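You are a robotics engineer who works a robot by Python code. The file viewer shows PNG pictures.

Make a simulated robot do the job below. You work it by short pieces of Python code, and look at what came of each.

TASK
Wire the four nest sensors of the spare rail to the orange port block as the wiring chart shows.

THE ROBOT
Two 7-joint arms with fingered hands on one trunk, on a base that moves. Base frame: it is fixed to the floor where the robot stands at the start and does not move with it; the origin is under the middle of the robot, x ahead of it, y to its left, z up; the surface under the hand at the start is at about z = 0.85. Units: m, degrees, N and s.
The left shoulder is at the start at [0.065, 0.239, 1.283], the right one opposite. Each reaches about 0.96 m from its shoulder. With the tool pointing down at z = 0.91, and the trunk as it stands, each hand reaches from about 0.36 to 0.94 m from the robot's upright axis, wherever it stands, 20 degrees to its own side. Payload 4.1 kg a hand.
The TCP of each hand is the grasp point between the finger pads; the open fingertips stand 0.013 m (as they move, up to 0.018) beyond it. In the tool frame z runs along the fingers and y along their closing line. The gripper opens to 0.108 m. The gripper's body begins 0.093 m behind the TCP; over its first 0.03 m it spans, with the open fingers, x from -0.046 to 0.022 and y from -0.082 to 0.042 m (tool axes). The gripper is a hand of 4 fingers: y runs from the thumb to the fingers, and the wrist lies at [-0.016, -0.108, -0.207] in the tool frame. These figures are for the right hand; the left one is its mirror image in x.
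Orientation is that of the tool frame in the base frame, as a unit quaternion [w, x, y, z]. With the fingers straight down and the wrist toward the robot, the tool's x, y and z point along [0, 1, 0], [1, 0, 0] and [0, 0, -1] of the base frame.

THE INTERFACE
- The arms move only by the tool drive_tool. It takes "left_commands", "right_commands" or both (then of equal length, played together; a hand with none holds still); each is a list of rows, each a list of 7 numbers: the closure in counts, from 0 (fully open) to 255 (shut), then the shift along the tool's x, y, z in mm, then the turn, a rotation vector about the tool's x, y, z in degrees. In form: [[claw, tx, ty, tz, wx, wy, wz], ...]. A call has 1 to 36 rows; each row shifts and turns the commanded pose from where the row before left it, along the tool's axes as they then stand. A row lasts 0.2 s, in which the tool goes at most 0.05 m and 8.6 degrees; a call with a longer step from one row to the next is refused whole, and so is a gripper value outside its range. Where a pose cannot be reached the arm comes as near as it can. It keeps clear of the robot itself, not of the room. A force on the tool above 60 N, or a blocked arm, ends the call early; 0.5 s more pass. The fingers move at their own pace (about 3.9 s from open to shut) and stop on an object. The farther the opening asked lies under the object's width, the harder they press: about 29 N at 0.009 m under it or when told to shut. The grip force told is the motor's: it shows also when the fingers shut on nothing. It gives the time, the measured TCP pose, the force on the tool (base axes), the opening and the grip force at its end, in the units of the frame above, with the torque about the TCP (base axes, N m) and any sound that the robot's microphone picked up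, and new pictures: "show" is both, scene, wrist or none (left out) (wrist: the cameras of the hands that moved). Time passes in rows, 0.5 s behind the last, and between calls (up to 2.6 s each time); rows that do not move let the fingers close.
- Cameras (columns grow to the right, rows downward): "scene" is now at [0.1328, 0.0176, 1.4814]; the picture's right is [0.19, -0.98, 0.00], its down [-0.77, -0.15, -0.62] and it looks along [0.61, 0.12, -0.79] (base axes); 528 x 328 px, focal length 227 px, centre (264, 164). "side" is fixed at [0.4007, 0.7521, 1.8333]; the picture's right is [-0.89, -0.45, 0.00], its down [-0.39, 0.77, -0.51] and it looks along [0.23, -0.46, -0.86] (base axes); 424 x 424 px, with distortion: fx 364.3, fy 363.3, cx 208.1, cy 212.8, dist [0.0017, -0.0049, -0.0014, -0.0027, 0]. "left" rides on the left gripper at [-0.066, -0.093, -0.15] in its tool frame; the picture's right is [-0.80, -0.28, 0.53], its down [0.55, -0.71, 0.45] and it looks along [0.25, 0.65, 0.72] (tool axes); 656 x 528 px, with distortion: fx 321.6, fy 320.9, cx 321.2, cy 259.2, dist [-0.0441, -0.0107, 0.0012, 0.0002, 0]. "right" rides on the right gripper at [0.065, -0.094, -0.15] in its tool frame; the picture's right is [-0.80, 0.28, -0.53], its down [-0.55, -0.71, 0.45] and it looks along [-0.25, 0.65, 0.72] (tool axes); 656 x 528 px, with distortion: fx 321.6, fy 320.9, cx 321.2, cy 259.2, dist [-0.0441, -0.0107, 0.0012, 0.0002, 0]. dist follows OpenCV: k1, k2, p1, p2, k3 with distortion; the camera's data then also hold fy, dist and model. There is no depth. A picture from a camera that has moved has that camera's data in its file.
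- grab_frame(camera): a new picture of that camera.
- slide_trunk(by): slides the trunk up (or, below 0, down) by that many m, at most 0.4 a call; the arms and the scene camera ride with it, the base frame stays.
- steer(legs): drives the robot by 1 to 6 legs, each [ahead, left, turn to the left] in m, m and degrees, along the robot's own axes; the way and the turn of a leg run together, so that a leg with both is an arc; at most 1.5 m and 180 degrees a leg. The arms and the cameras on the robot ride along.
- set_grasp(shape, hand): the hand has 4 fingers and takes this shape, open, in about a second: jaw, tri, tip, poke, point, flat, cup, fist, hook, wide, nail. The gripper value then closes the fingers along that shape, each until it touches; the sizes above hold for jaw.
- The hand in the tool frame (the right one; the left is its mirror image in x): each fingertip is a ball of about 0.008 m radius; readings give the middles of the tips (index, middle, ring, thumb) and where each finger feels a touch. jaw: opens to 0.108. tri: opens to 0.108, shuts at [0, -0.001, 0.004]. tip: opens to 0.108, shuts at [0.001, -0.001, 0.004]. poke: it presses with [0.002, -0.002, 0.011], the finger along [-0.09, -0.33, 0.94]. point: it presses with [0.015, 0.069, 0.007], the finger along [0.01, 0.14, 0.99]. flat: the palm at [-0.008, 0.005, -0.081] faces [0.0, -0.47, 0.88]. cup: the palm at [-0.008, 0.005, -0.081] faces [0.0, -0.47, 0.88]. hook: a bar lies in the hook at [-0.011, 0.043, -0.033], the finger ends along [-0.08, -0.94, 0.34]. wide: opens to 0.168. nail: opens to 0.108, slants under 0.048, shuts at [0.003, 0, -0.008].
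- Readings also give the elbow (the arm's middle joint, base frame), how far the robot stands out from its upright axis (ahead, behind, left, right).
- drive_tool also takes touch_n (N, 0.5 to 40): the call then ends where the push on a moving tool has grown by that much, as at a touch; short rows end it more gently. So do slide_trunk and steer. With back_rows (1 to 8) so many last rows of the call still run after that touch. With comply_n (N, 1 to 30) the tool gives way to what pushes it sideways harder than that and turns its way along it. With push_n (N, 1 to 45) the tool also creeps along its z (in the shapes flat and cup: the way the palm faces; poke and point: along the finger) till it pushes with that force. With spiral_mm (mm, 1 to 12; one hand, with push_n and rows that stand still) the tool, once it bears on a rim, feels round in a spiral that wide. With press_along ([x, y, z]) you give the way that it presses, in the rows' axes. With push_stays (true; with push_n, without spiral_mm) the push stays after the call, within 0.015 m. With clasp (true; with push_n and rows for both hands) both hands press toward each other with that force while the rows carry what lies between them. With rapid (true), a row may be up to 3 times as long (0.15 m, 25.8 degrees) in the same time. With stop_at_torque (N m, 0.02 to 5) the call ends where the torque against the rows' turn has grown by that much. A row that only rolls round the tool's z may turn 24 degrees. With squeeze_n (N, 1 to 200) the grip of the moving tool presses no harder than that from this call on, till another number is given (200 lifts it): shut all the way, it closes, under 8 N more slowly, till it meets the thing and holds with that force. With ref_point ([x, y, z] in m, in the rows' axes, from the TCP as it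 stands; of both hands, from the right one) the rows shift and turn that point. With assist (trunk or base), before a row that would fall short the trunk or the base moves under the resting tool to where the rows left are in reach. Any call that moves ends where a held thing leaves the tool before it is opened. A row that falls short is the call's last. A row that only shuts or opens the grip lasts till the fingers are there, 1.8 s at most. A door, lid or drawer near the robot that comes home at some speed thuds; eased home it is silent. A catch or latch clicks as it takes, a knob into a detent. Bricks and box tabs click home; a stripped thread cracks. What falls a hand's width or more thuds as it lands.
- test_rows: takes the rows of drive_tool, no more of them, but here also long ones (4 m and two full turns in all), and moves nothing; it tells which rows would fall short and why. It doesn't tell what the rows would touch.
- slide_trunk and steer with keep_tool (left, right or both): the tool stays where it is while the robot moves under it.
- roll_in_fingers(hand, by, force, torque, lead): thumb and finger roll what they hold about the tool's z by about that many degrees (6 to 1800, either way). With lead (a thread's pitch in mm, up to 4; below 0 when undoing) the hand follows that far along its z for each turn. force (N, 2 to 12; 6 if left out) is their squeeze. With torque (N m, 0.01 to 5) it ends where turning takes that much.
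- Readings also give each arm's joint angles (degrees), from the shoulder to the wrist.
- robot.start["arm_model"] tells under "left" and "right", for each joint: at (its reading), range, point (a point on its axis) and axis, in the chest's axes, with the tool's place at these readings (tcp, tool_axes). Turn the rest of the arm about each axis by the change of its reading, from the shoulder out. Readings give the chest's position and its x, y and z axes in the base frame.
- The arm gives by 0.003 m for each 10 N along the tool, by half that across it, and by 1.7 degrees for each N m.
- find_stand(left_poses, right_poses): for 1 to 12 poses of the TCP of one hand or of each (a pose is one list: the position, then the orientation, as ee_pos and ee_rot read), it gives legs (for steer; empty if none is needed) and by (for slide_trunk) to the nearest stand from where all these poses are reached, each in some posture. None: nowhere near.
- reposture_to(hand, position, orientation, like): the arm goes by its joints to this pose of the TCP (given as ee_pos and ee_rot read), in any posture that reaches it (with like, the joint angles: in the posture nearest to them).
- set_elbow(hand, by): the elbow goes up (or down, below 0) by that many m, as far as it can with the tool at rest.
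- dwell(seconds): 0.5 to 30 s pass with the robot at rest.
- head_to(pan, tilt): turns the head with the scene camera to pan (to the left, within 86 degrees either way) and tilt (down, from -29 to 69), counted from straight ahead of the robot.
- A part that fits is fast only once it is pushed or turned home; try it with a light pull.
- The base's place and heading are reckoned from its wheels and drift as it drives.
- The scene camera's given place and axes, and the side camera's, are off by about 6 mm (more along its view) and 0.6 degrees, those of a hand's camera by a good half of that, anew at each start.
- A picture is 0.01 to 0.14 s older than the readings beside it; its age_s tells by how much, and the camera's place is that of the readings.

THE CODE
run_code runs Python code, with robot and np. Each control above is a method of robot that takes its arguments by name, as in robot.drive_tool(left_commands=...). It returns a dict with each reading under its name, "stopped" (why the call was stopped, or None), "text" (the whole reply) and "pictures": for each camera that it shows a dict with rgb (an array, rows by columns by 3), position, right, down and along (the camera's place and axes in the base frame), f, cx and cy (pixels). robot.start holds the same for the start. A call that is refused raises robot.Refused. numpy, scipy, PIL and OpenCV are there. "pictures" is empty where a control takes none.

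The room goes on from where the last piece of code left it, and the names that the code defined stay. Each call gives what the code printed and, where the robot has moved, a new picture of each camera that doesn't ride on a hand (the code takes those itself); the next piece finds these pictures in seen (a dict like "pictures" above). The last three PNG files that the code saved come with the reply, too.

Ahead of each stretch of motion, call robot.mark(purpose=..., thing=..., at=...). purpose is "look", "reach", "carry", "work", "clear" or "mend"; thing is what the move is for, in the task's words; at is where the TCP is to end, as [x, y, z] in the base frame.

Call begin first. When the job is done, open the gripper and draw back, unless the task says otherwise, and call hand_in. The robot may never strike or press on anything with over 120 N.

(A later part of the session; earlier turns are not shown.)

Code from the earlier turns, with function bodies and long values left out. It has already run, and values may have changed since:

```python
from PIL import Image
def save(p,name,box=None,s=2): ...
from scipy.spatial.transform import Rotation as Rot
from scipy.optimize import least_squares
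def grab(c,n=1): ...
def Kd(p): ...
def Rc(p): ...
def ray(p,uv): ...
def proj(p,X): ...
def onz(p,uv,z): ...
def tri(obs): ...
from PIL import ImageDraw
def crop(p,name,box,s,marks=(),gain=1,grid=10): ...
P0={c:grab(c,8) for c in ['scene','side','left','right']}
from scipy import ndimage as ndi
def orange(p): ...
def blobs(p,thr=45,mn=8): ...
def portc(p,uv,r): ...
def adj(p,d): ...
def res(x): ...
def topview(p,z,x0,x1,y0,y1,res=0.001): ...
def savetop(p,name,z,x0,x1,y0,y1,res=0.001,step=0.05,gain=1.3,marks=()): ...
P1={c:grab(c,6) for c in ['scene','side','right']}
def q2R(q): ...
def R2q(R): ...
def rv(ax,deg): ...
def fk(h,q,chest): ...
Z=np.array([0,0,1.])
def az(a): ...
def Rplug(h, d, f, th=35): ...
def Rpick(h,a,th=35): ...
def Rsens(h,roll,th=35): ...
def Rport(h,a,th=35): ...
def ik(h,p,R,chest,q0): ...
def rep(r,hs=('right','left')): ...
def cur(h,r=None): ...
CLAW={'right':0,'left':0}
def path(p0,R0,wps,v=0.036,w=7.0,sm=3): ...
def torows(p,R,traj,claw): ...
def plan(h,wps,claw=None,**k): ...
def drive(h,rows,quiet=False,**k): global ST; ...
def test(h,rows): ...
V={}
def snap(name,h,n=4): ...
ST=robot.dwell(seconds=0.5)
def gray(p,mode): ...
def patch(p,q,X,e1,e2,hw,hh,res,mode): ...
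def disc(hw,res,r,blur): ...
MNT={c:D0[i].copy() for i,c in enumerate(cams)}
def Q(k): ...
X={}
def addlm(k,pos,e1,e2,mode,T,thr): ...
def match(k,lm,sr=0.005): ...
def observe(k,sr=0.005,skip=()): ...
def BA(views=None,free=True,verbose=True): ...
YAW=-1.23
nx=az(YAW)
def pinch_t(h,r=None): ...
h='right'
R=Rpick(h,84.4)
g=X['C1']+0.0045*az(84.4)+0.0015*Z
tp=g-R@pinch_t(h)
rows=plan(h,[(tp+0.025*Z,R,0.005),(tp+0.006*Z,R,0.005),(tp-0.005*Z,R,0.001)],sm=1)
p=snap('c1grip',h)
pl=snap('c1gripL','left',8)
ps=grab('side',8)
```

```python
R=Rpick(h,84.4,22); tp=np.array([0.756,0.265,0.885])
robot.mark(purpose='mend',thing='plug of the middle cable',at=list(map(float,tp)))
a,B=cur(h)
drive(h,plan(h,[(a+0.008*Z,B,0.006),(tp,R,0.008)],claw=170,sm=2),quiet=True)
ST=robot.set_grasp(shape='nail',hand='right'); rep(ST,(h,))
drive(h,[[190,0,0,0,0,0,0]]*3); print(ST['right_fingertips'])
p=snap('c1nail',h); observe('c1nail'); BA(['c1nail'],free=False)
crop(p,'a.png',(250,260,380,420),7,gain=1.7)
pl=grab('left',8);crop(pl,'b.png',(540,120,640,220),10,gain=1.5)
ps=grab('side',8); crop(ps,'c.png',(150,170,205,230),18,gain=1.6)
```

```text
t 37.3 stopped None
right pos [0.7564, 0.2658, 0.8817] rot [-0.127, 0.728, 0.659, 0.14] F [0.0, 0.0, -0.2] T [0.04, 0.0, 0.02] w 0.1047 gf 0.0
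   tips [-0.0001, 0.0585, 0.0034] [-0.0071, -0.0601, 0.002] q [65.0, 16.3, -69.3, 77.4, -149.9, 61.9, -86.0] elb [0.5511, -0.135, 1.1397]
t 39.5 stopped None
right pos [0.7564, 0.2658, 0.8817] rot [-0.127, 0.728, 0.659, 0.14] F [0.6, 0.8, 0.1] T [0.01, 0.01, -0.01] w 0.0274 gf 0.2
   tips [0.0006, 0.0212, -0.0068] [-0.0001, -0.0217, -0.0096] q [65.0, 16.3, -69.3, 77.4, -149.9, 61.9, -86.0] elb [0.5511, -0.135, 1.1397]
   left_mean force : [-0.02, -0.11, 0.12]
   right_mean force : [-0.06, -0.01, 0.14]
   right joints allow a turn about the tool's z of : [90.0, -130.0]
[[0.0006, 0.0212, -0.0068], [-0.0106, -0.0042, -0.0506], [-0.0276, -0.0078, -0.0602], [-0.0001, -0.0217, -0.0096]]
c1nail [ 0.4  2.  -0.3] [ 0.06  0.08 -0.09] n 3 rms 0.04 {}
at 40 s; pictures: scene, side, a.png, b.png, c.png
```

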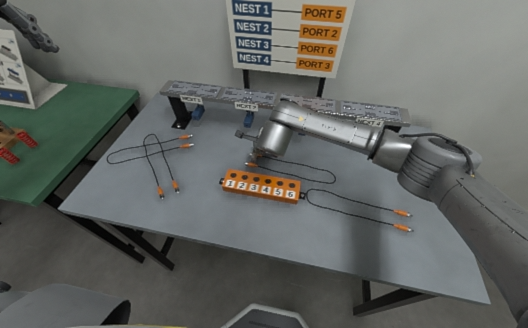

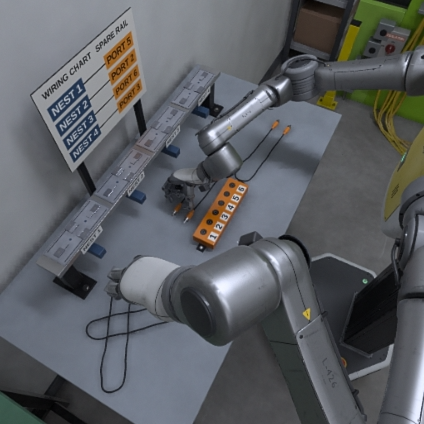

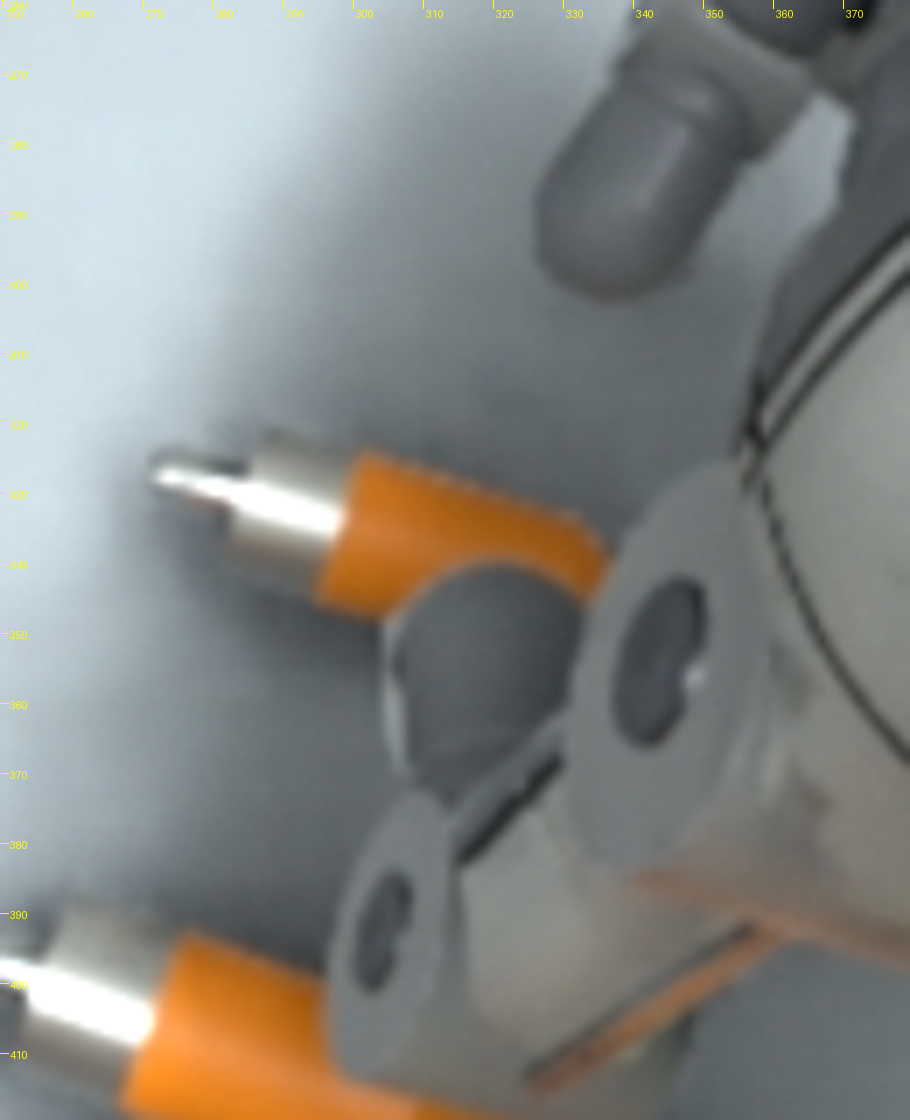

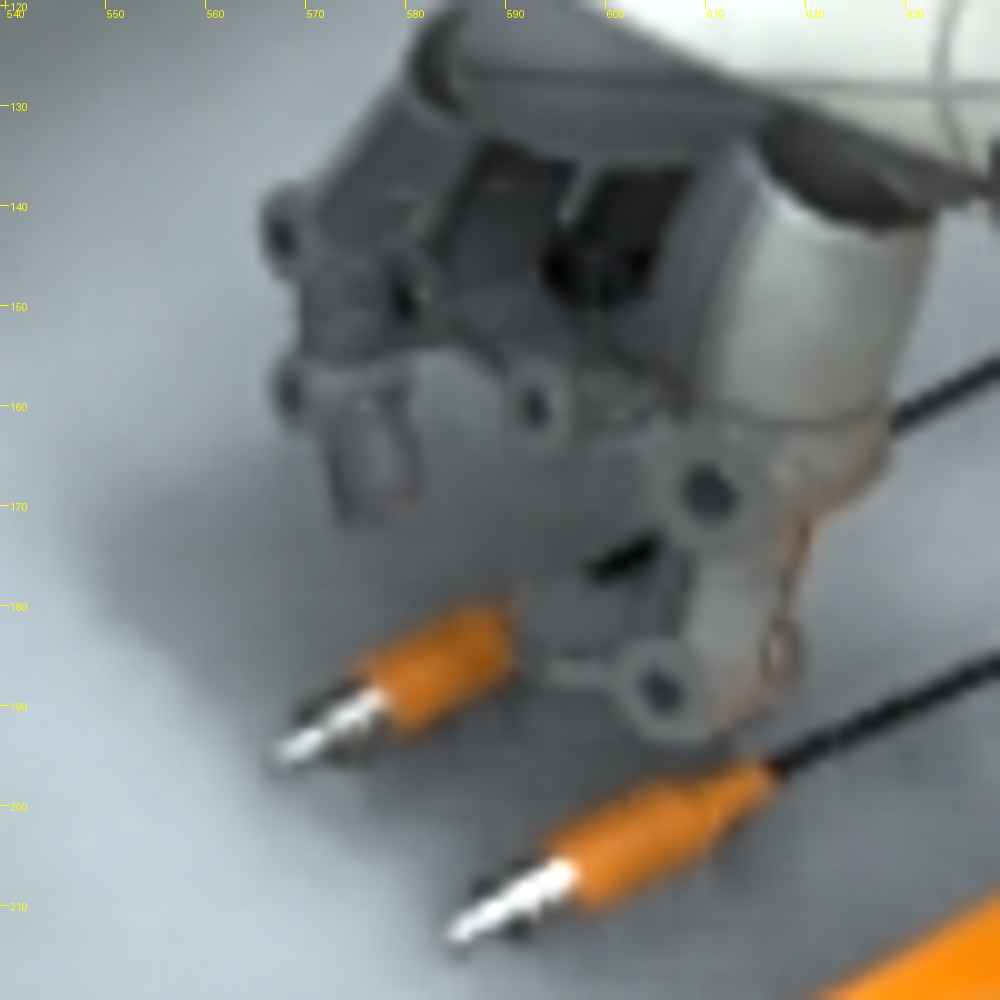

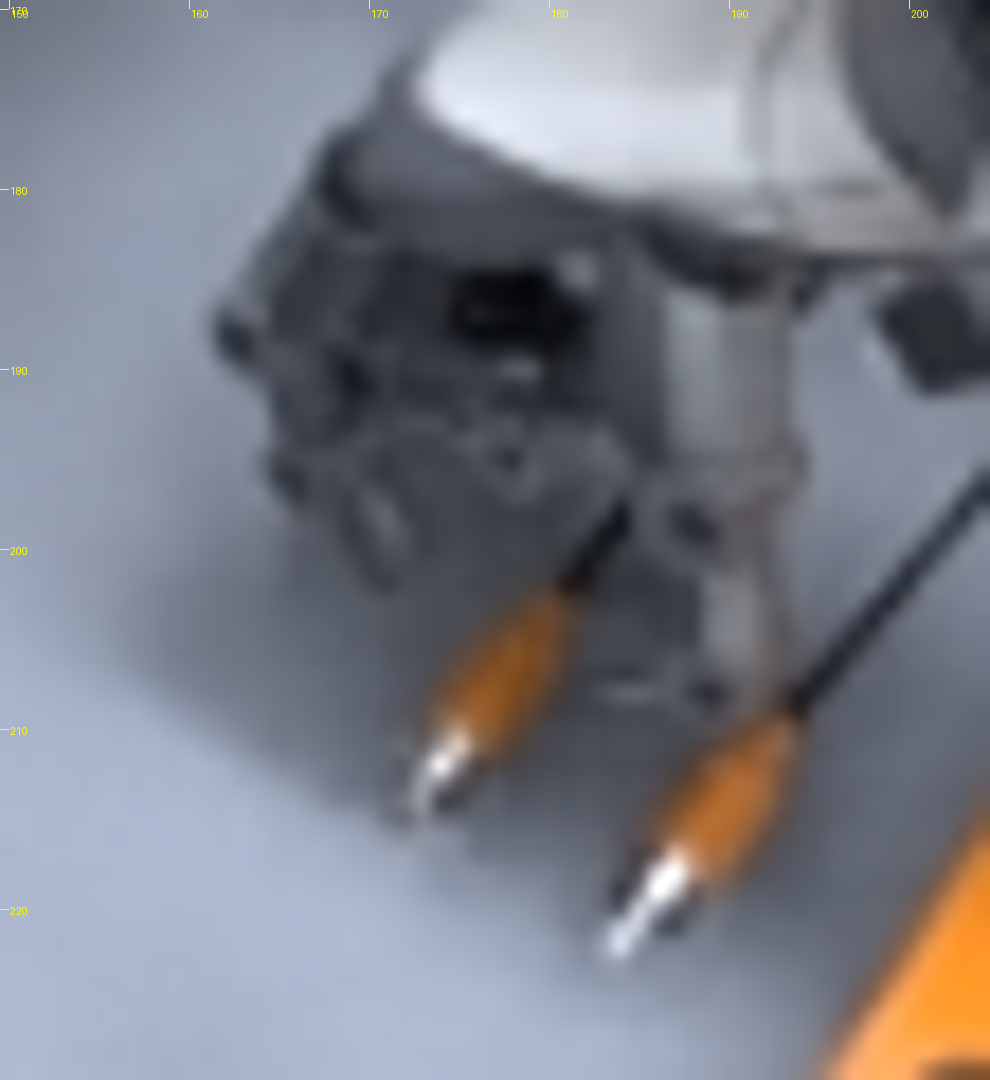

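```python
PD=dict(rp=.0025,s1=.008,rc=.0061,s2=.016,rb=.0065,s3=.037,s4=.052)
def plug_pts(tip,d,cam,PD=PD,body=True):
    # outline points (3D) in curves; tip = end of pin, d = direction toward tip
    d=d/np.linalg.norm(d);v=tip-0.015*d-cam;v/=np.linalg.norm(v)
    s=np.cross(v,d);s/=np.linalg.norm(s);u=np.cross(s,d);u*=-np.sign(u@v)  # u faces camera
    C=[]
    for sg in(-1,1):
        C.append([tip-t*d+sg*PD['rp']*s for t in np.linspace(.0025,PD['s1']-.0015-max(0,v@d)*.007,5)])
        C.append([tip-t*d+sg*PD['rc']*s for t in np.linspace(PD['s1']+.001,PD['s2']-.0015,8)])
        if body: C.append([tip-t*d+sg*PD['rb']*s for t in np.linspace(PD['s2']+.0015,PD['s3']-.002,16)])
    f=d-(d@v)*v;f/=np.linalg.norm(f)
    C.append([tip-PD['rp']*d+PD['rp']*(np.cos(a)*f+np.sin(a)*s) for a in np.linspace(-1.4,1.4,9)])
    w=u if v@d>0 else -u
    for sg in(-1,1): C.append([tip-PD['s1']*d+PD['rc']*(np.cos(a)*w+sg*np.sin(a)*s) for a in np.linspace(.6,1.1,4)])
    C.append([tip-PD['s2']*d+PD['rb']*(np.cos(a)*u+np.sin(a)*s) for a in np.linspace(-1.1,1.1,12)])
    return [np.array(c) for c in C]
def outline(q,tip,d,**k):
    U=[];N=[]
    for c in plug_pts(tip,d,np.array(q['position']),**k):
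        uv=proj(q,c);t=np.gradient(uv,axis=0);t/=np.linalg.norm(t,axis=1,keepdims=True)+1e-9
        U.append(uv);N.append(np.c_[-t[:,1],t[:,0]])
    return np.vstack(U),np.vstack(N)
def edges(p,U,N,sr):
    a=np.log(np.asarray(p['rgb'],np.float32)+15);ts=np.arange(-sr-.5,sr+.51,.125)
    pts=(U[:,None,:]+ts[None,:,None]*N[:,None,:])
    pr=np.stack([ndi.map_coordinates(a[...,c],[pts[...,1],pts[...,0]],order=3 if False else 1) for c in range(3)],-1)
    g=np.linalg.norm(pr[:,8:]-pr[:,:-8],axis=2);g=ndi.gaussian_filter1d(g,3,axis=1,mode='nearest');t=ts[4:-4]
    i=g.argmax(1);ok=(i>0)&(i<len(t)-1);return U+t[i][:,None]*N,np.clip(g.max(1)/0.2,0,1)*ok*(g.max(1)>0.06)
def fitplug(qs,par2pose,x0,prior=None,srs=(4,3,2,1.5,1.5),**k):
    x=np.array(x0,float)
    for sr in srs:
        E=[]
        for q in qs:
            U,N=outline(q,*par2pose(x),**k);T,w=edges(q,U,N,sr);E.append((q,N,T,w))
        def f(x):
            r=[((outline(q,*par2pose(x),**k)[0]-T)*N).sum(1)*w for q,N,T,w in E]
            r=np.concatenate(r);sc=sr/4; r=np.sign(r)*sc*np.sqrt(np.log1p((r/sc)**2))
            return np.r_[r,prior(x)] if prior else r
        s=least_squares(f,x,diff_step=None,x_scale=1);x=s.x
    return x,np.sqrt((s.fun**2).sum()/sum((e[3]**2).sum() for e in E))
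def showplug(q,tip,d,name,s=10,extra=(),gain=1.6,pad=25,**k):
    U,N=outline(q,tip,d,**k);A=np.vstack([U]+[np.atleast_2d(e) for e in extra]);box=tuple(int(v) for v in(*(A.min(0)-pad),*(A.max(0)+pad)))
    s=max(2,min(s,1100//(box[2]-box[0]),900//(box[3]-box[1])))
    im=crop(q,None,box,s,gain=gain);dr=ImageDraw.Draw(im)
    for j,u in enumerate(A):
        x=(u[0]-box[0]+.5)*s;y=(u[1]-box[1]+.5)*s;dr.ellipse([x-1.5,y-1.5,x+1.5,y+1.5],fill=(0,255,0) if j<len(U) else (255,0,255))
    if name: im.save(name)
    return im
ZP=0.8623
def tableplug(q,tip0,a0,name='a.png',z=None,**k):
    z=z or ZP
    pp=lambda x:(np.array([x[0]/1000,x[1]/1000,z]),az(x[2]))
    x,e=fitplug([q],pp,[tip0[0]*1000,tip0[1]*1000,a0],**k);tip,d=pp(x)
    print('plug tip',tip.round(4),'az %.1f rms %.2f'%(x[2],e)); showplug(q,tip,d,name);return tip,x[2]
q=Q('c1down');tableplug(q,onz(q,(274,317.7),ZP),84.4,'b.png')
q=Q('c1pre');tableplug(q,onz(q,(251,416),ZP),84.4,'c.png')
q=Q('c1nail');tip,a1=tableplug(q,onz(q,(269.5,326.5),ZP),84.4)
a,B=cur(h)
def tooluv(q,uv,x):
    a,B=cur(q['h'],q['st']);o,v=ray(q,uv);o=B.T@(o-a);v=B.T@v;return (o+v*(x-o[0])/v[0]).round(4)
print('IP',tooluv(q,(304.5,392.5),0.009),'MCP',tooluv(q,(344,354),0.011),'thumb',tooluv(q,(320,355),0),'index',tooluv(q,(337.5,290.5),0.0006))
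for k in ['c1pre','c1down','c1nail']:
    a,B=cur(h,V[k]['st']);print(k,((Q(k)['position']-a)@B).round(4),((V[k]['position']-a)@B).round(4))
```

```text
plug tip [0.7601 0.2903 0.8623] az 84.2 rms 0.30
plug tip [0.713  0.295  0.8623] az 84.7 rms 0.31
plug tip [0.7551 0.2911 0.8623] az 90.3 rms 0.30
IP [ 0.009  -0.0502 -0.0302] MCP [ 0.011  -0.0405 -0.0567] thumb [ 0.     -0.0241 -0.0146] index [ 0.0006  0.0193 -0.0119]
c1pre [ 0.0687 -0.095  -0.1506] [ 0.0667 -0.095  -0.1481]
c1down [ 0.0682 -0.0945 -0.1517] [ 0.0656 -0.0929 -0.1494]
c1nail [ 0.0662 -0.095  -0.1528] [ 0.0661 -0.0937 -0.1515]
at 40 s; pictures: b.png, c.png, a.png
```

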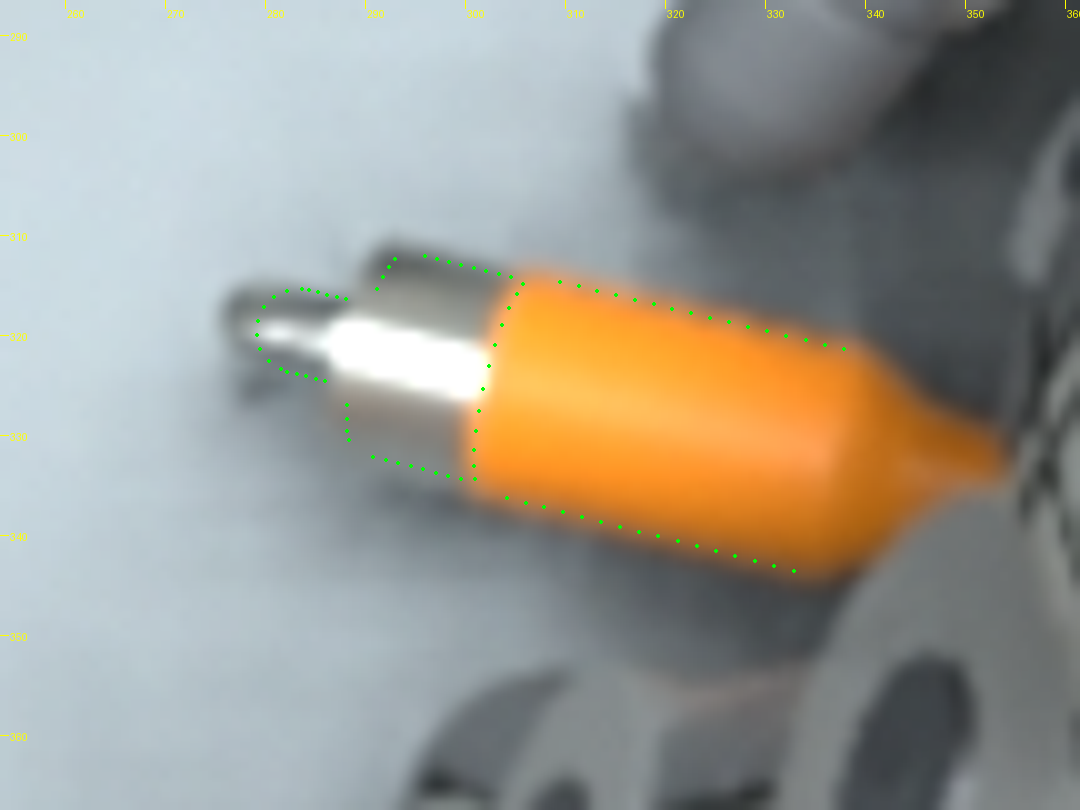

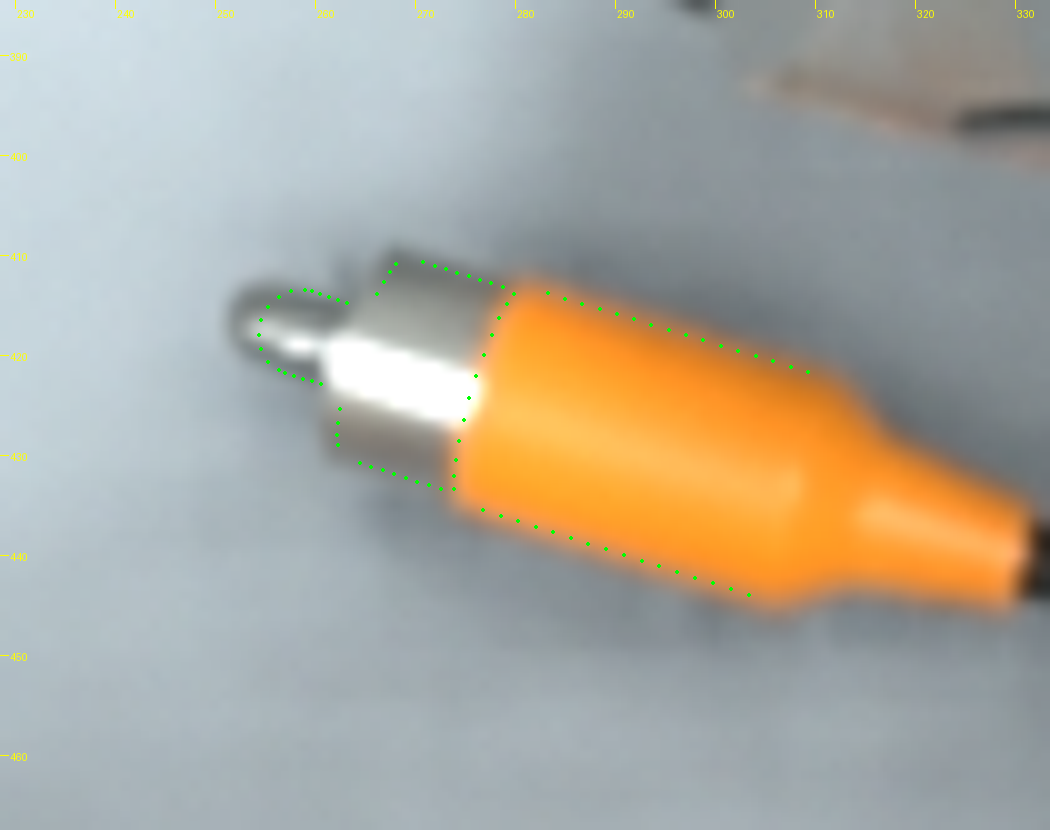

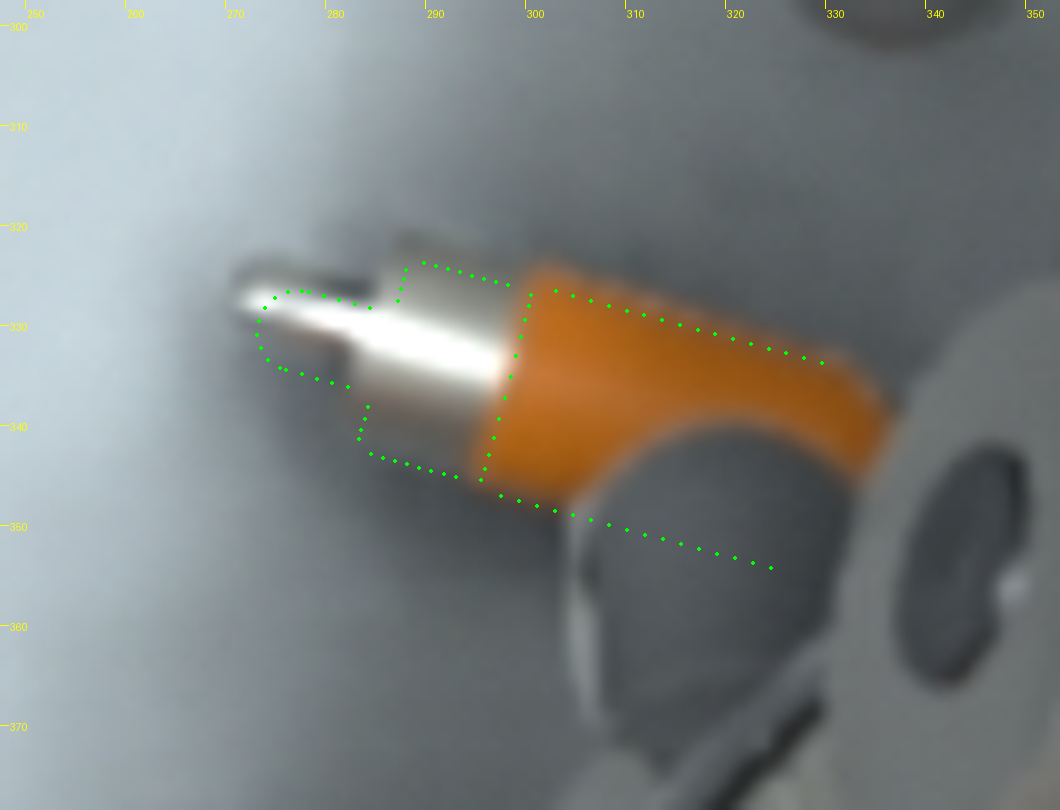

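```python
PD.update(rp=.0024,s1=.009,rc=.0065,s2=.018,rb=.007,s3=.039,s4=.055)
def edges(p,U,N,sr):
    a=np.asarray(p['rgb'],np.float32);lo=np.maximum(U.min(0).astype(int)-15,0);hi=U.max(0).astype(int)+15
    top=np.percentile(a[lo[1]:hi[1],lo[0]:hi[0],2],80)
    a=a*np.minimum(1,top/(a[...,2:3]+1e-3))
    a=np.sqrt(a/100)*2;ts=np.arange(-sr-.5,sr+.51,.125)
    pts=(U[:,None,:]+ts[None,:,None]*N[:,None,:])
    pr=np.stack([ndi.map_coordinates(a[...,c],[pts[...,1],pts[...,0]],order=1) for c in range(3)],-1)
    g=np.linalg.norm(pr[:,8:]-pr[:,:-8],axis=2);g=ndi.gaussian_filter1d(g,3,axis=1,mode='nearest');t=ts[4:-4]
    i=g.argmax(1);ok=(i>0)&(i<len(t)-1);return U+t[i][:,None]*N,np.clip(g.max(1)/0.15,0,1)*ok*(g.max(1)>0.035)
def fitcirc(p,c,r,a0,a1):
    x=np.array([*c,r],float);A=np.radians(np.linspace(a0,a1,30));N=np.c_[np.cos(A),np.sin(A)]
    for sr in(2.5,1.5,1.5):
        T,w=edges(p,x[:2]+x[2]*N,N,sr)
        s=least_squares(lambda x:(np.linalg.norm(T-x[:2],axis=1)-x[2])*w,x,loss='cauchy',f_scale=.2);x=s.x
    return x
cs=[(V['c1pre'],(329.3,293.2),11.3,50,205,[0.0001,0.0245,0.0044]),(P1['right'],(343,253.5),9.5,55,215,[0.0005,0.0606,0.0018]),(P0['right'],(333.5,247.5),9.5,65,220,[0.009,0.0611,0.0042]),(V['c1nail'],(337.5,290.5),11.8,40,200,[0.0006,0.0212,-0.0068]),(V['c1nail'],(320,355),16,215,320,[-0.0001,-0.0217,-0.0096]),(P0['right'],(354,262),9.5,60,200,[-0.0107,0.0623,0.0038])]
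Rn=np.mean([Rc(V[k])@cur('right',V[k]['st'])[1] for k in ['c1pre','c1down','c1nail']],0)
def toolcam(h,pos,R):
    q={k:P0[h][k] for k in('f','fy','cx','cy','dist')};q['position']=np.array(pos);q['right'],q['down'],q['along']=R;return q
tc=adj(toolcam('right',[0.0657,-0.0939,-0.1501],Rn),MNT['right'])
CC=[]
for p_,c,r_,a0,a1,Xt in cs:
    x=fitcirc(p_,c,r_,a0,a1);CC.append(x);print(x.round(2),(proj(tc,Xt)-x[:2]).round(2),'R mm %.2f'%(x[2]/321*(Rc(tc)@(Xt-tc['position']))[2]*1000))
ims=[]
q=Q('c1down');tableplug(q,onz(q,(274,317.7),ZP),84.4,'b.png')
q=Q('c1nail');tip,a1=tableplug(q,onz(q,(269.5,326.5),ZP),84.4)
```

```text
[329.89 293.71  11.47] [-3.78  2.63] R mm 7.35
[343.79 253.35   9.83] [-2.3   1.58] R mm 6.96
[333.94 247.64  10.03] [-3.64  1.72] R mm 7.10
[337.14 291.21  11.62] [-3.1   2.18] R mm 7.07
[319.45 358.4   18.45] [-2.48 -2.25] R mm 9.52
[354.   261.67  10.05] [-1.44  1.43] R mm 7.28
plug tip [0.76   0.2924 0.8623] az 85.1 rms 0.34
plug tip [0.7555 0.2932 0.8623] az 88.7 rms 0.29
at 40 s; pictures: b.png, a.png
```

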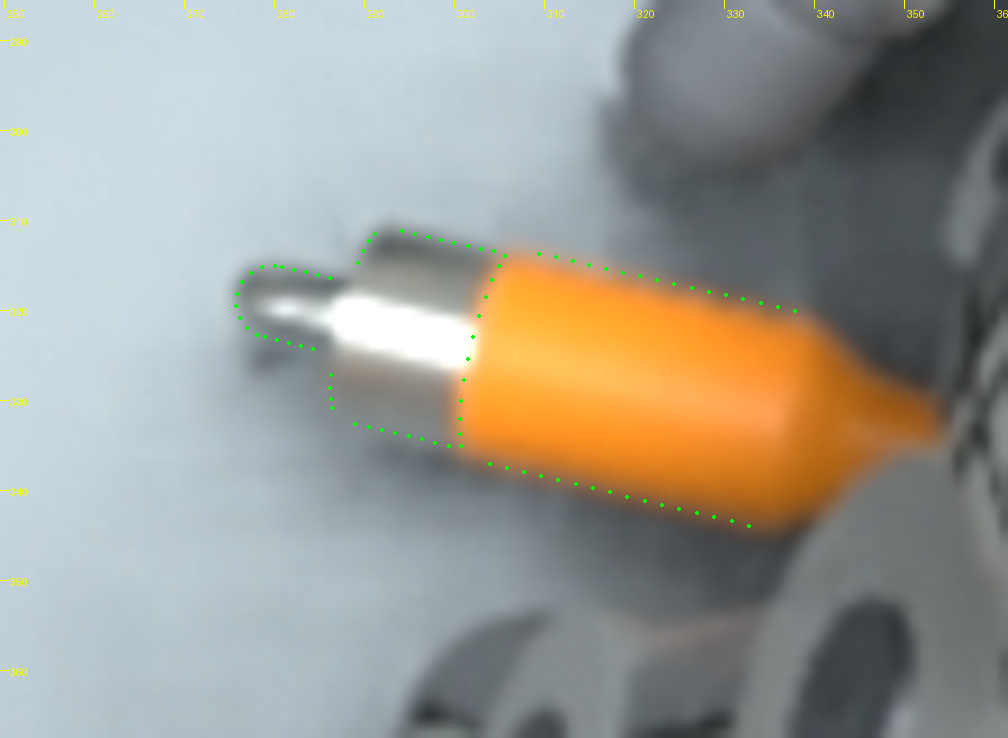

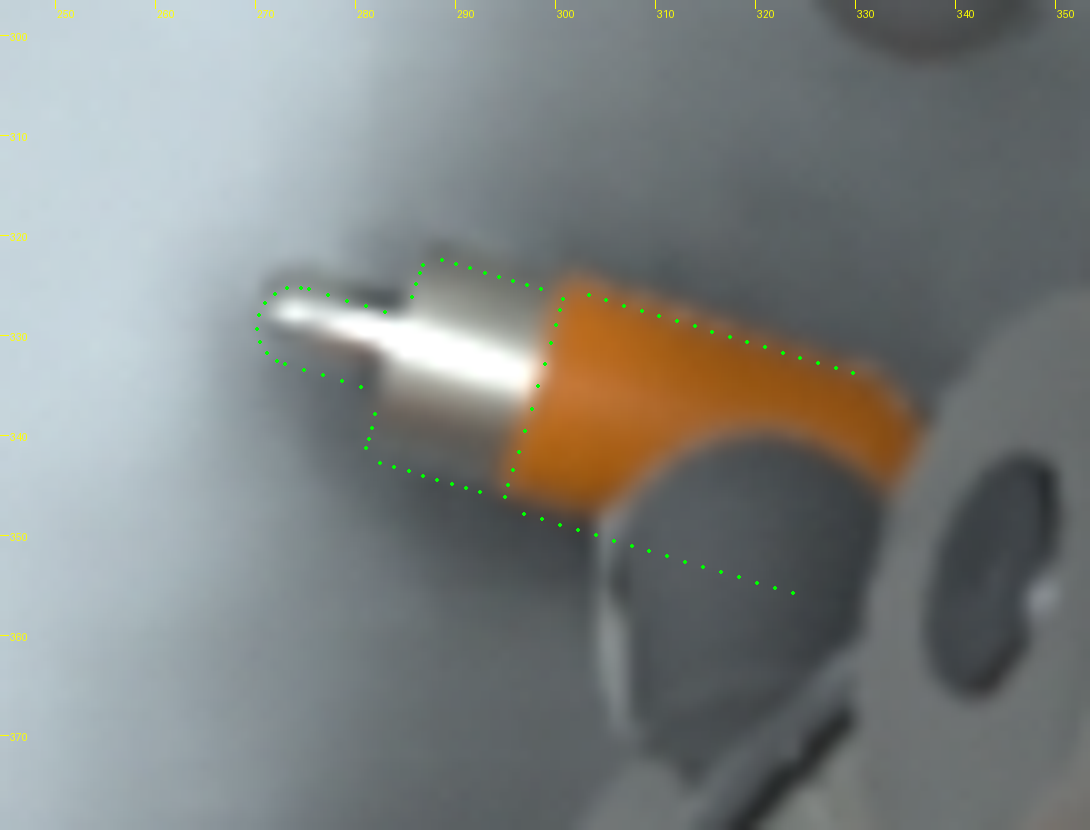

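```python
TC={'right':adj(tc,np.array([-0.0017,0.0008,0,0,0,0]))}
def toolmap(k):
    q=Q(k);t=TC[q['h']];B=Rc(q).T@Rc(t);return q['position']-B@t['position'],B
def planm(k,wps,claw=None,**kw):
    h=V[k]['h'];p,R=toolmap(k); return torows(p,R,path(p,R,wps,**kw),CLAW[h] if claw is None else claw)
for k in ['c1pre','c1down','c1nail']:
    a,B=toolmap(k);a2,B2=cur(h,V[k]['st']);print(k,((a-a2)*1000).round(1),np.degrees(Rot.from_matrix(B@B2.T).as_rotvec()).round(2))
R=Rpick(h,86.5,22); g=np.array([0.7555,0.2632,ZP+0.002]);tp=g-R@pinch_t(h)
robot.mark(purpose='reach',thing='plug of the middle cable',at=list(map(float,tp)))
drive(h,planm('c1nail',[(tp+0.015*Z,R,0.005),(tp+0.003*Z,R,0.004),(tp-0.007*Z,R,0.001)],claw=196,sm=1),touch_n=2.5)
p=snap('c1down2',h); observe('c1down2'); BA(['c1down2'],free=False)
crop(p,'a.png',(250,260,380,420),7,gain=1.7)
a,B=toolmap('c1down2');print('tips map',(np.array(ST['right_fingertips'])@B.T+a)[[0,3]].round(4))
```

```text
c1pre [-0.4  0.4  0.3] [ 0.04  0.09 -0.16]
c1down [ 0.5 -0.2  1.2] [ 0.16 -0.11 -0.03]
c1nail [-0.7 -1.9  1.2] [0.15 0.07 0.06]
t 42.2 stopped stopped in row 11 (right hand): the force on the tool changed by as much as was asked; the commanded pose now lies on the row's line, as far along as the tool got
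right pos [0.7566, 0.2663, 0.8579] rot [-0.129, 0.715, 0.673, 0.136] F [0.0, -0.5, 0.5] T [0.0, 0.05, -0.01] w 0.0249 gf 0.0
   tips [0.001, 0.0206, -0.0071] [-0.0001, -0.0206, -0.0097] q [63.8, 15.4, -70.7, 74.4, -150.2, 57.8, -87.9] elb [0.5459, -0.1315, 1.127]
   right_touch : [None, None, None, [-0.0064, -0.0442, -0.0096]]
   right joints allow a turn about the tool's z of : [90.0, -120.0]
   stopped in row 11 (right hand) : the force on the tool changed by as much as was asked; the commanded pose now lies on the row's line, as far along as the tool got
c1down2 [-0.6  0.9 -1.1] [-0.01  0.13 -0.03] n 2 rms 0.02 {}
tips map [[0.7757 0.2623 0.8651]
 [0.7345 0.2628 0.8673]]
at 42 s; pictures: scene, side, a.png
```

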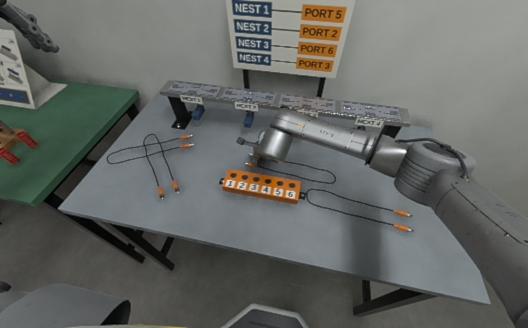

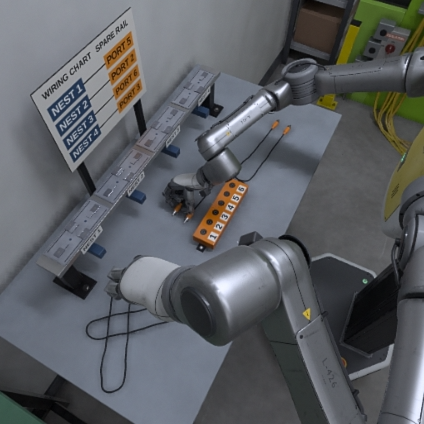

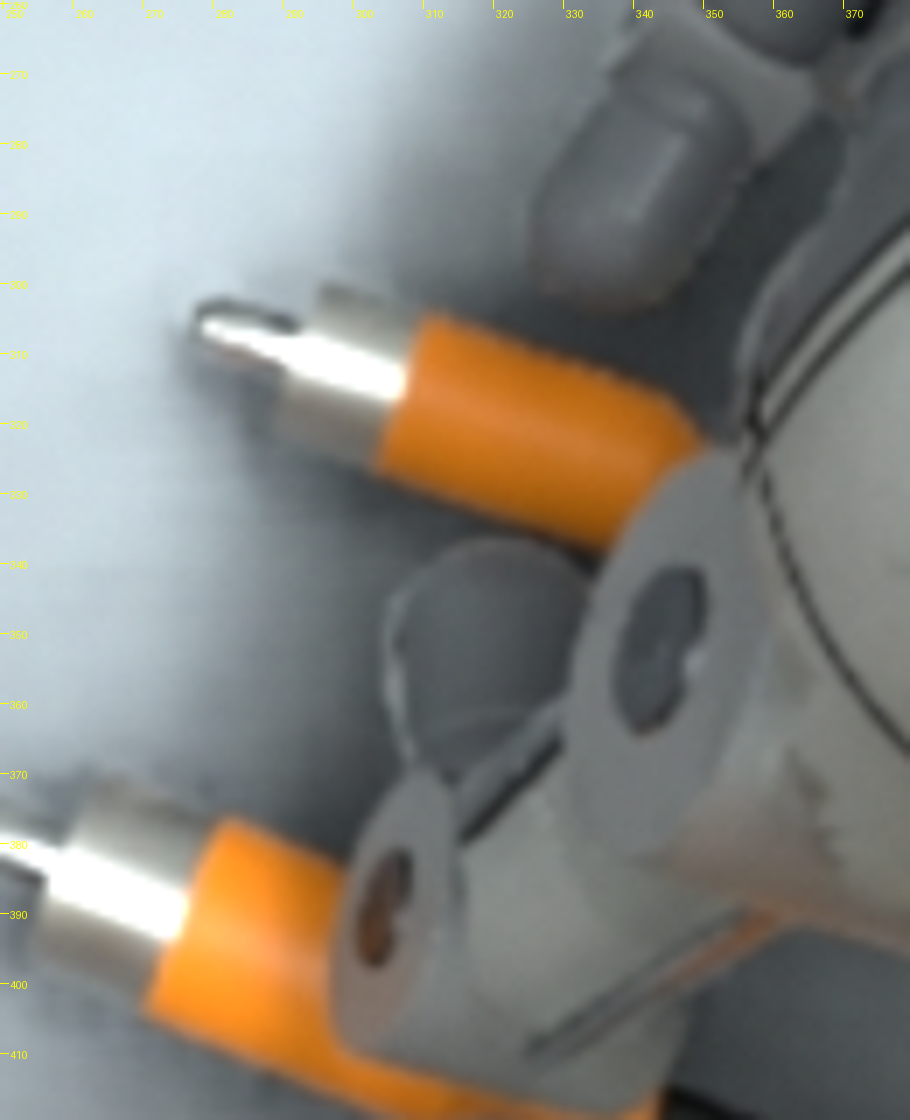

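```python
a,B=cur(h);y=B[:,1]
drive(h,plan(h,[(a+0.001*Z+0.003*y,B,0.003),(a+0.0005*Z+0.013*y,B,0.004),(a+0.013*y-0.009*Z,B,0.001)],claw=196,sm=1),touch_n=3)
p=snap('c1down3',h); observe('c1down3'); BA(['c1down3'],free=False)
crop(p,'a.png',(250,260,380,440),6,gain=1.7)
def tipsw(h):
    a,B=cur(h);print('tips',(np.array(ST[h+'_fingertips'])@B.T+a)[[0,3]].round(4).tolist(),'touch',[None if t is None else (B@t+a).round(4).tolist() for t in ST.get(h+'_touch',[])])
tipsw(h)
```

```text
t 45.4 stopped stopped in row 13 (right hand): the force on the tool changed by as much as was asked; the commanded pose now lies on the row's line, as far along as the tool got
right pos [0.7686, 0.2654, 0.8505] rot [-0.128, 0.715, 0.673, 0.137] F [0.4, 0.0, 1.0] T [-0.03, -0.02, 0.04] w 0.0251 gf 0.0
   tips [0.0017, 0.0199, -0.0076] [-0.0001, -0.0206, -0.0097] q [64.0, 14.7, -70.8, 71.0, -149.4, 55.4, -89.4] elb [0.5478, -0.1252, 1.1301]
   right_touch : [[-0.0043, 0.0173, 0.0008], None, None, [-0.0046, -0.0157, -0.0008]]
   right joints allow a turn about the tool's z of : [80.0, -40.0]
   stopped in row 13 (right hand) : the force on the tool changed by as much as was asked; the commanded pose now lies on the row's line, as far along as the tool got
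c1down3 [-0.6  1.2  0.4] [0.06 0.03 0.02] n 1 rms 0.01 {}
tips [[0.7884, 0.263, 0.8582], [0.7478, 0.263, 0.8595]] touch [[0.7856, 0.2607, 0.8482], None, None, [0.7527, 0.2618, 0.8495]]
at 45 s; pictures: scene, side, a.png
```

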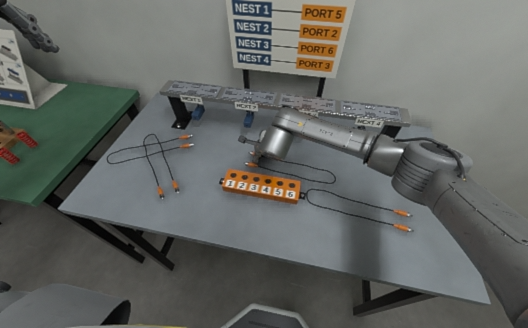

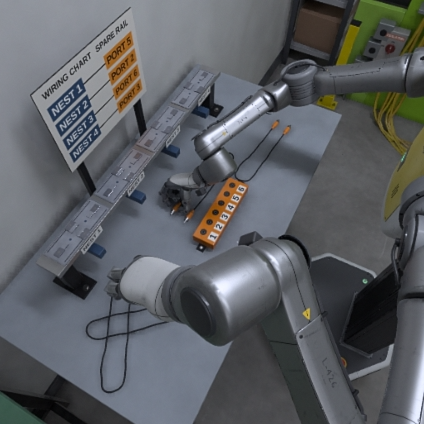

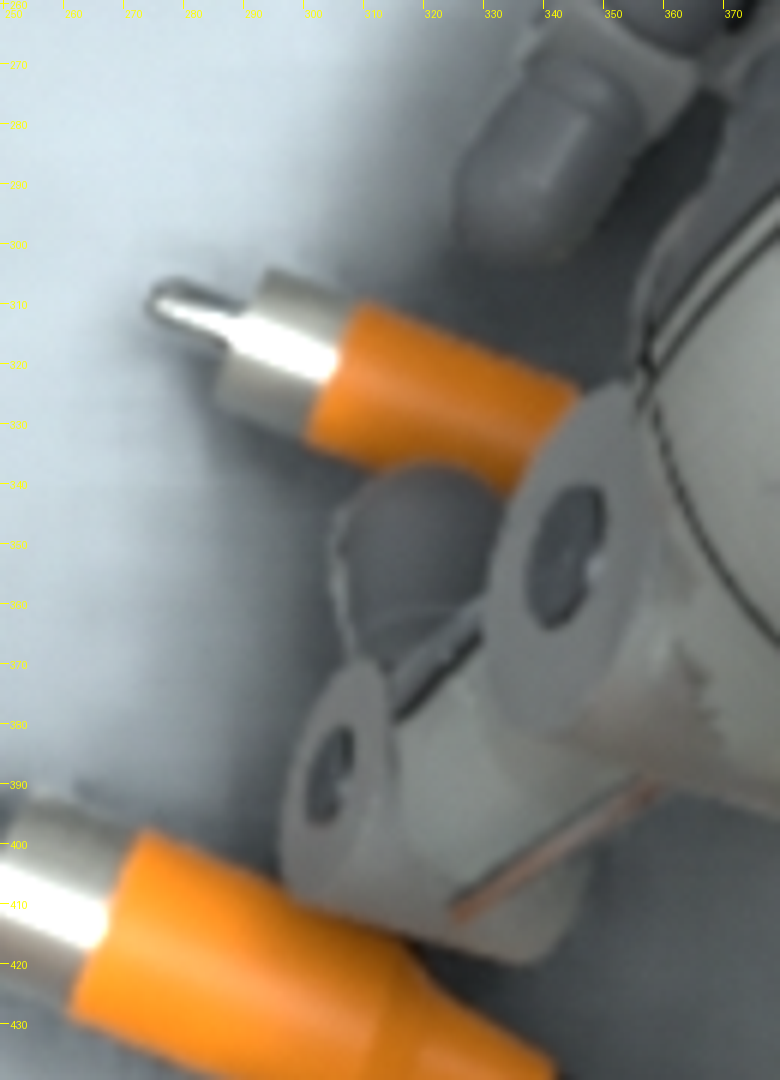

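```python
a,B=cur(h)
try:
    drive(h,[[255,0,0,0,0,0,0]]*3,squeeze_n=6,push_n=3,press_along=list(map(float,B.T@-Z)))
except robot.Refused as e:
    print('refused',e); drive(h,[[255,0,0,0,0,0,0]]*3,squeeze_n=6,push_n=3)
tipsw(h)
p=snap('c1grip2',h)
crop(p,'a.png',(250,260,380,440),6,gain=1.7)
```

```text
t 47.3 stopped None
right pos [0.7684, 0.2655, 0.8497] rot [-0.128, 0.715, 0.673, 0.137] F [1.2, 0.5, 3.1] T [0.0, 0.03, 0.02] w 0.0113 gf 5.2
   tips [0.0027, 0.013, -0.0079] [0.0009, -0.0132, -0.0088] q [63.9, 14.7, -70.8, 70.9, -149.6, 55.2, -89.3] elb [0.5485, -0.1261, 1.1283]
   left_mean force : [-0.32, -0.11, 0.05]
   right_mean force : [0.61, -0.04, 2.3]
   right_touch : [[0.0013, 0.0088, -0.005], None, None, [0.0003, -0.0072, -0.0068]]
   right joints allow a turn about the tool's z of : [80.0, -40.0]
tips [[0.7813, 0.2643, 0.8581], [0.7551, 0.2639, 0.8582]] touch [[0.7771, 0.2643, 0.8548], None, None, [0.7611, 0.2637, 0.8561]]
at 47 s; pictures: scene, side, a.png
```

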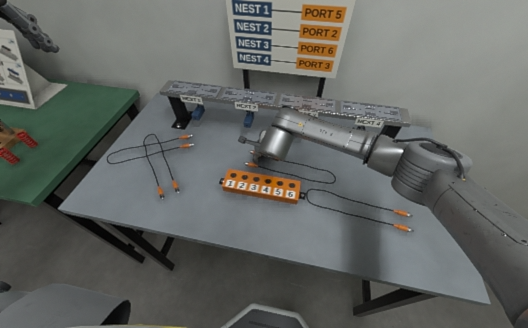

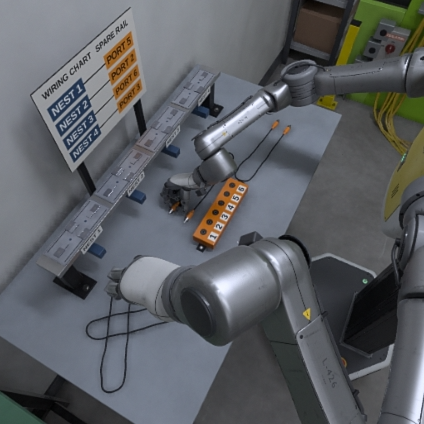

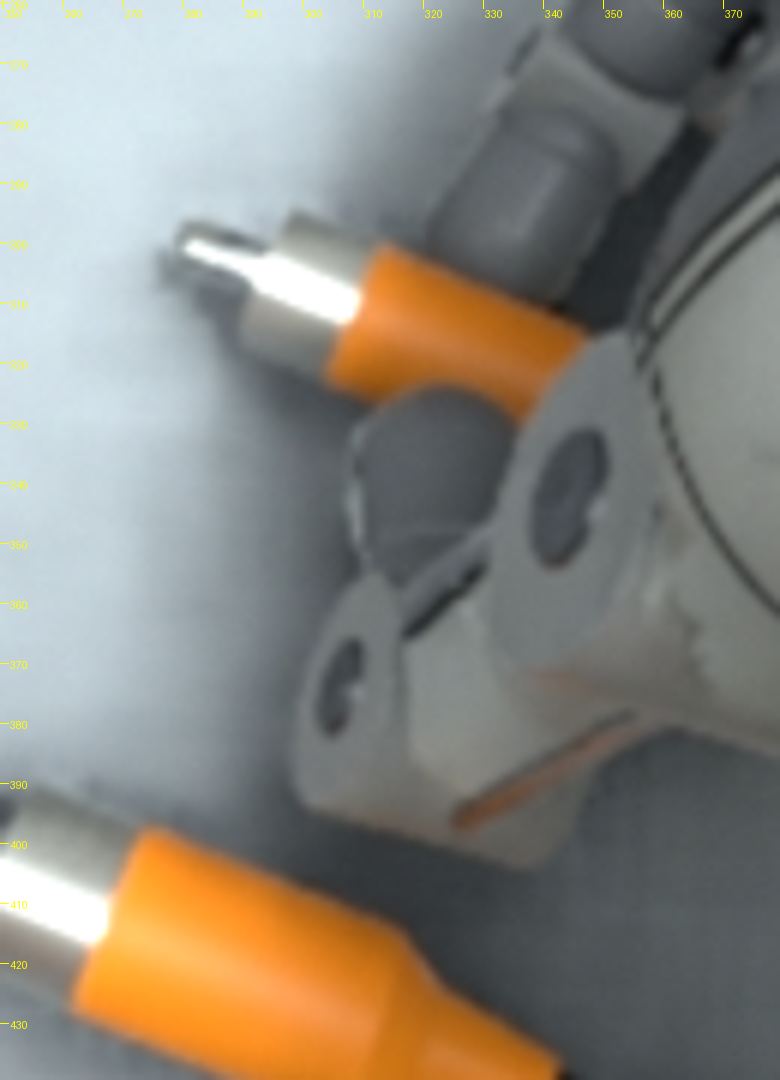

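```python
robot.mark(purpose='carry',thing='plug for the nest 3 sensor',at=list(map(float,X['S3']-0.04*nx)))
a,B=cur(h)
drive(h,plan(h,[(a+0.016*Z,B,0.008)],sm=1)); tipsw(h)
p=snap('c1lift',h); im1=crop(p,None,(260,270,360,370),6,gain=1.7)
a,B=cur(h)
drive(h,plan(h,[(a+0.016*Z,B,0.006)],sm=1),squeeze_n=13); tipsw(h)
p=snap('c1lift2',h); im2=crop(p,None,(260,270,360,370),6,gain=1.7)
def cat(ims,name):
    H=max(i.height for i in ims);o=Image.new('RGB',(sum(i.width for i in ims),H));x=0
    for i in ims:o.paste(i,(x,0));x+=i.width
    o.save(name)
cat([im1,im2],'a.png')
```

```text
t 48.6 stopped None
right pos [0.7687, 0.2667, 0.8653] rot [-0.129, 0.716, 0.673, 0.136] F [-0.8, 0.2, -0.1] T [0.02, 0.01, 0.02] w 0.0099 gf 2.7
   tips [0.0035, 0.0118, -0.0082] [0.0023, -0.0118, -0.0093] q [65.0, 15.4, -70.5, 72.4, -148.5, 56.7, -89.3] elb [0.5511, -0.1281, 1.1376]
   right_touch : [[-0.0007, 0.007, -0.0032], None, None, [-0.0029, -0.0059, -0.0023]]
   right joints allow a turn about the tool's z of : [80.0, -40.0]
tips [[0.7805, 0.2662, 0.8742], [0.7569, 0.2661, 0.8748]] touch [[0.7756, 0.2644, 0.868], None, None, [0.7626, 0.2635, 0.8664]]
t 49.9 stopped None
right pos [0.7686, 0.2664, 0.8811] rot [-0.128, 0.716, 0.672, 0.136] F [-0.4, 0.0, -1.1] T [-0.02, 0.02, -0.01] w 0.0083 gf 5.9
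   tips [0.0035, 0.0118, -0.0082] [0.0023, -0.0118, -0.0093] q [66.2, 16.2, -70.0, 74.1, -147.2, 58.2, -89.3] elb [0.556, -0.1318, 1.1467]
   right_touch : [[0.0003, 0.0067, -0.0026], None, None, [-0.0027, -0.0059, -0.0016]]
   right joints allow a turn about the tool's z of : [90.0, -40.0]
tips [[0.7804, 0.2659, 0.89], [0.7567, 0.2659, 0.8906]] touch [[0.7752, 0.2653, 0.8836], None, None, [0.7625, 0.2637, 0.8816]]
at 50 s; pictures: scene, side, a.png
```

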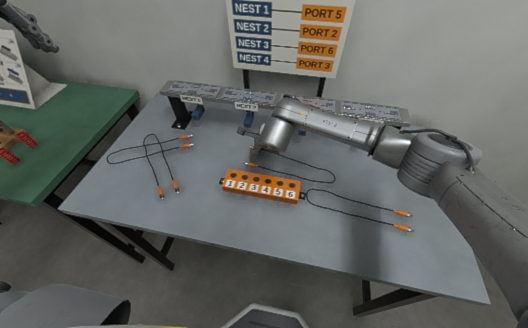

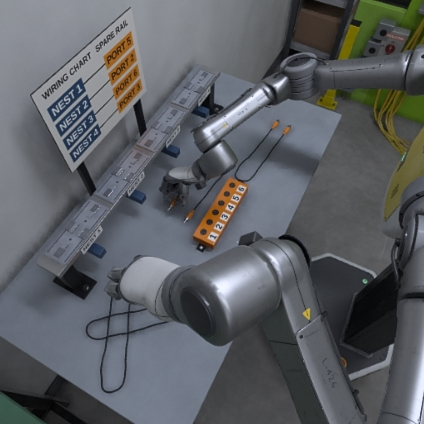

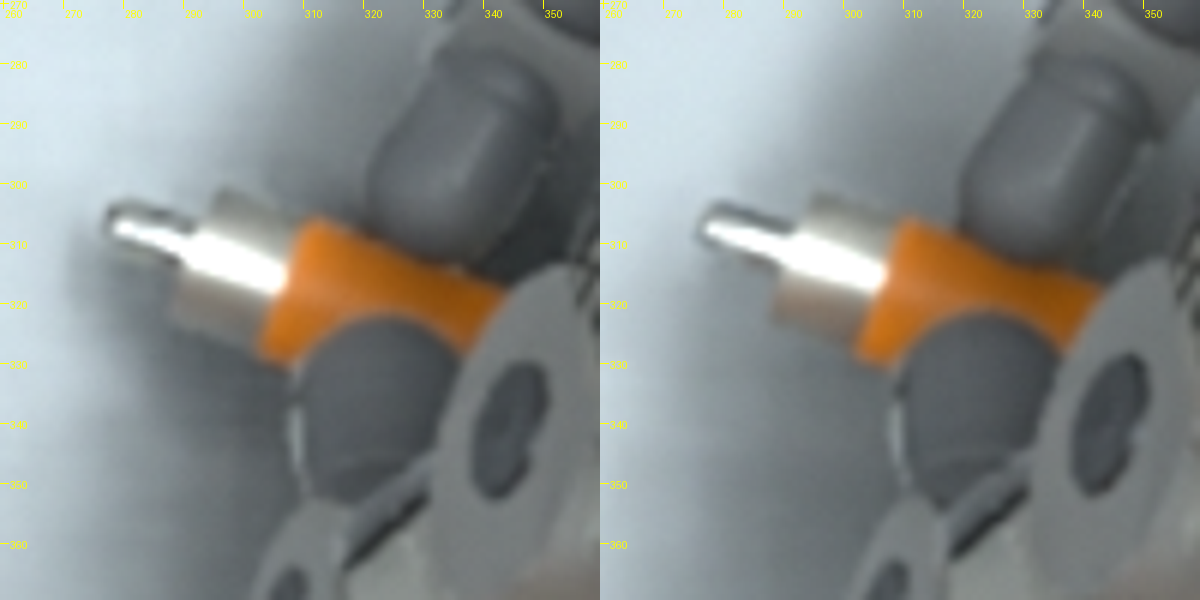

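```python
ST=robot.dwell(seconds=1.0); rep(ST,(h,)); tipsw(h)
p=snap('c1lift3',h); im3=crop(p,None,(260,270,360,370),6,gain=1.7)
cat([im2,im3],'a.png')
pl=grab('left',8);crop(pl,'b.png',(535,120,635,220),10,gain=1.9)
ps=grab('side',8); crop(ps,'c.png',(150,170,205,230),18,gain=1.9)
```

```text
t 51.3 stopped None
right pos [0.7685, 0.2665, 0.881] rot [-0.128, 0.715, 0.674, 0.137] F [-0.5, 1.4, 0.3] T [-0.01, 0.0, 0.02] w 0.0073 gf 5.5
   tips [0.0031, 0.0106, -0.0076] [0.0023, -0.0118, -0.0093] q [66.2, 16.2, -70.0, 74.1, -147.2, 58.1, -89.3] elb [0.556, -0.1318, 1.1467]
   left_mean force : [0.13, 0.05, -0.07]
   right_mean force : [-0.17, -0.16, -0.25]
   right_touch : [[0.0015, 0.0067, -0.0039], None, None, [-0.0028, -0.0056, -0.0007]]
tips [[0.7791, 0.266, 0.8892], [0.7566, 0.2659, 0.8905]] touch [[0.7752, 0.2661, 0.8852], None, None, [0.7627, 0.264, 0.8806]]
at 51 s; pictures: scene, side, a.png, b.png, c.png
```

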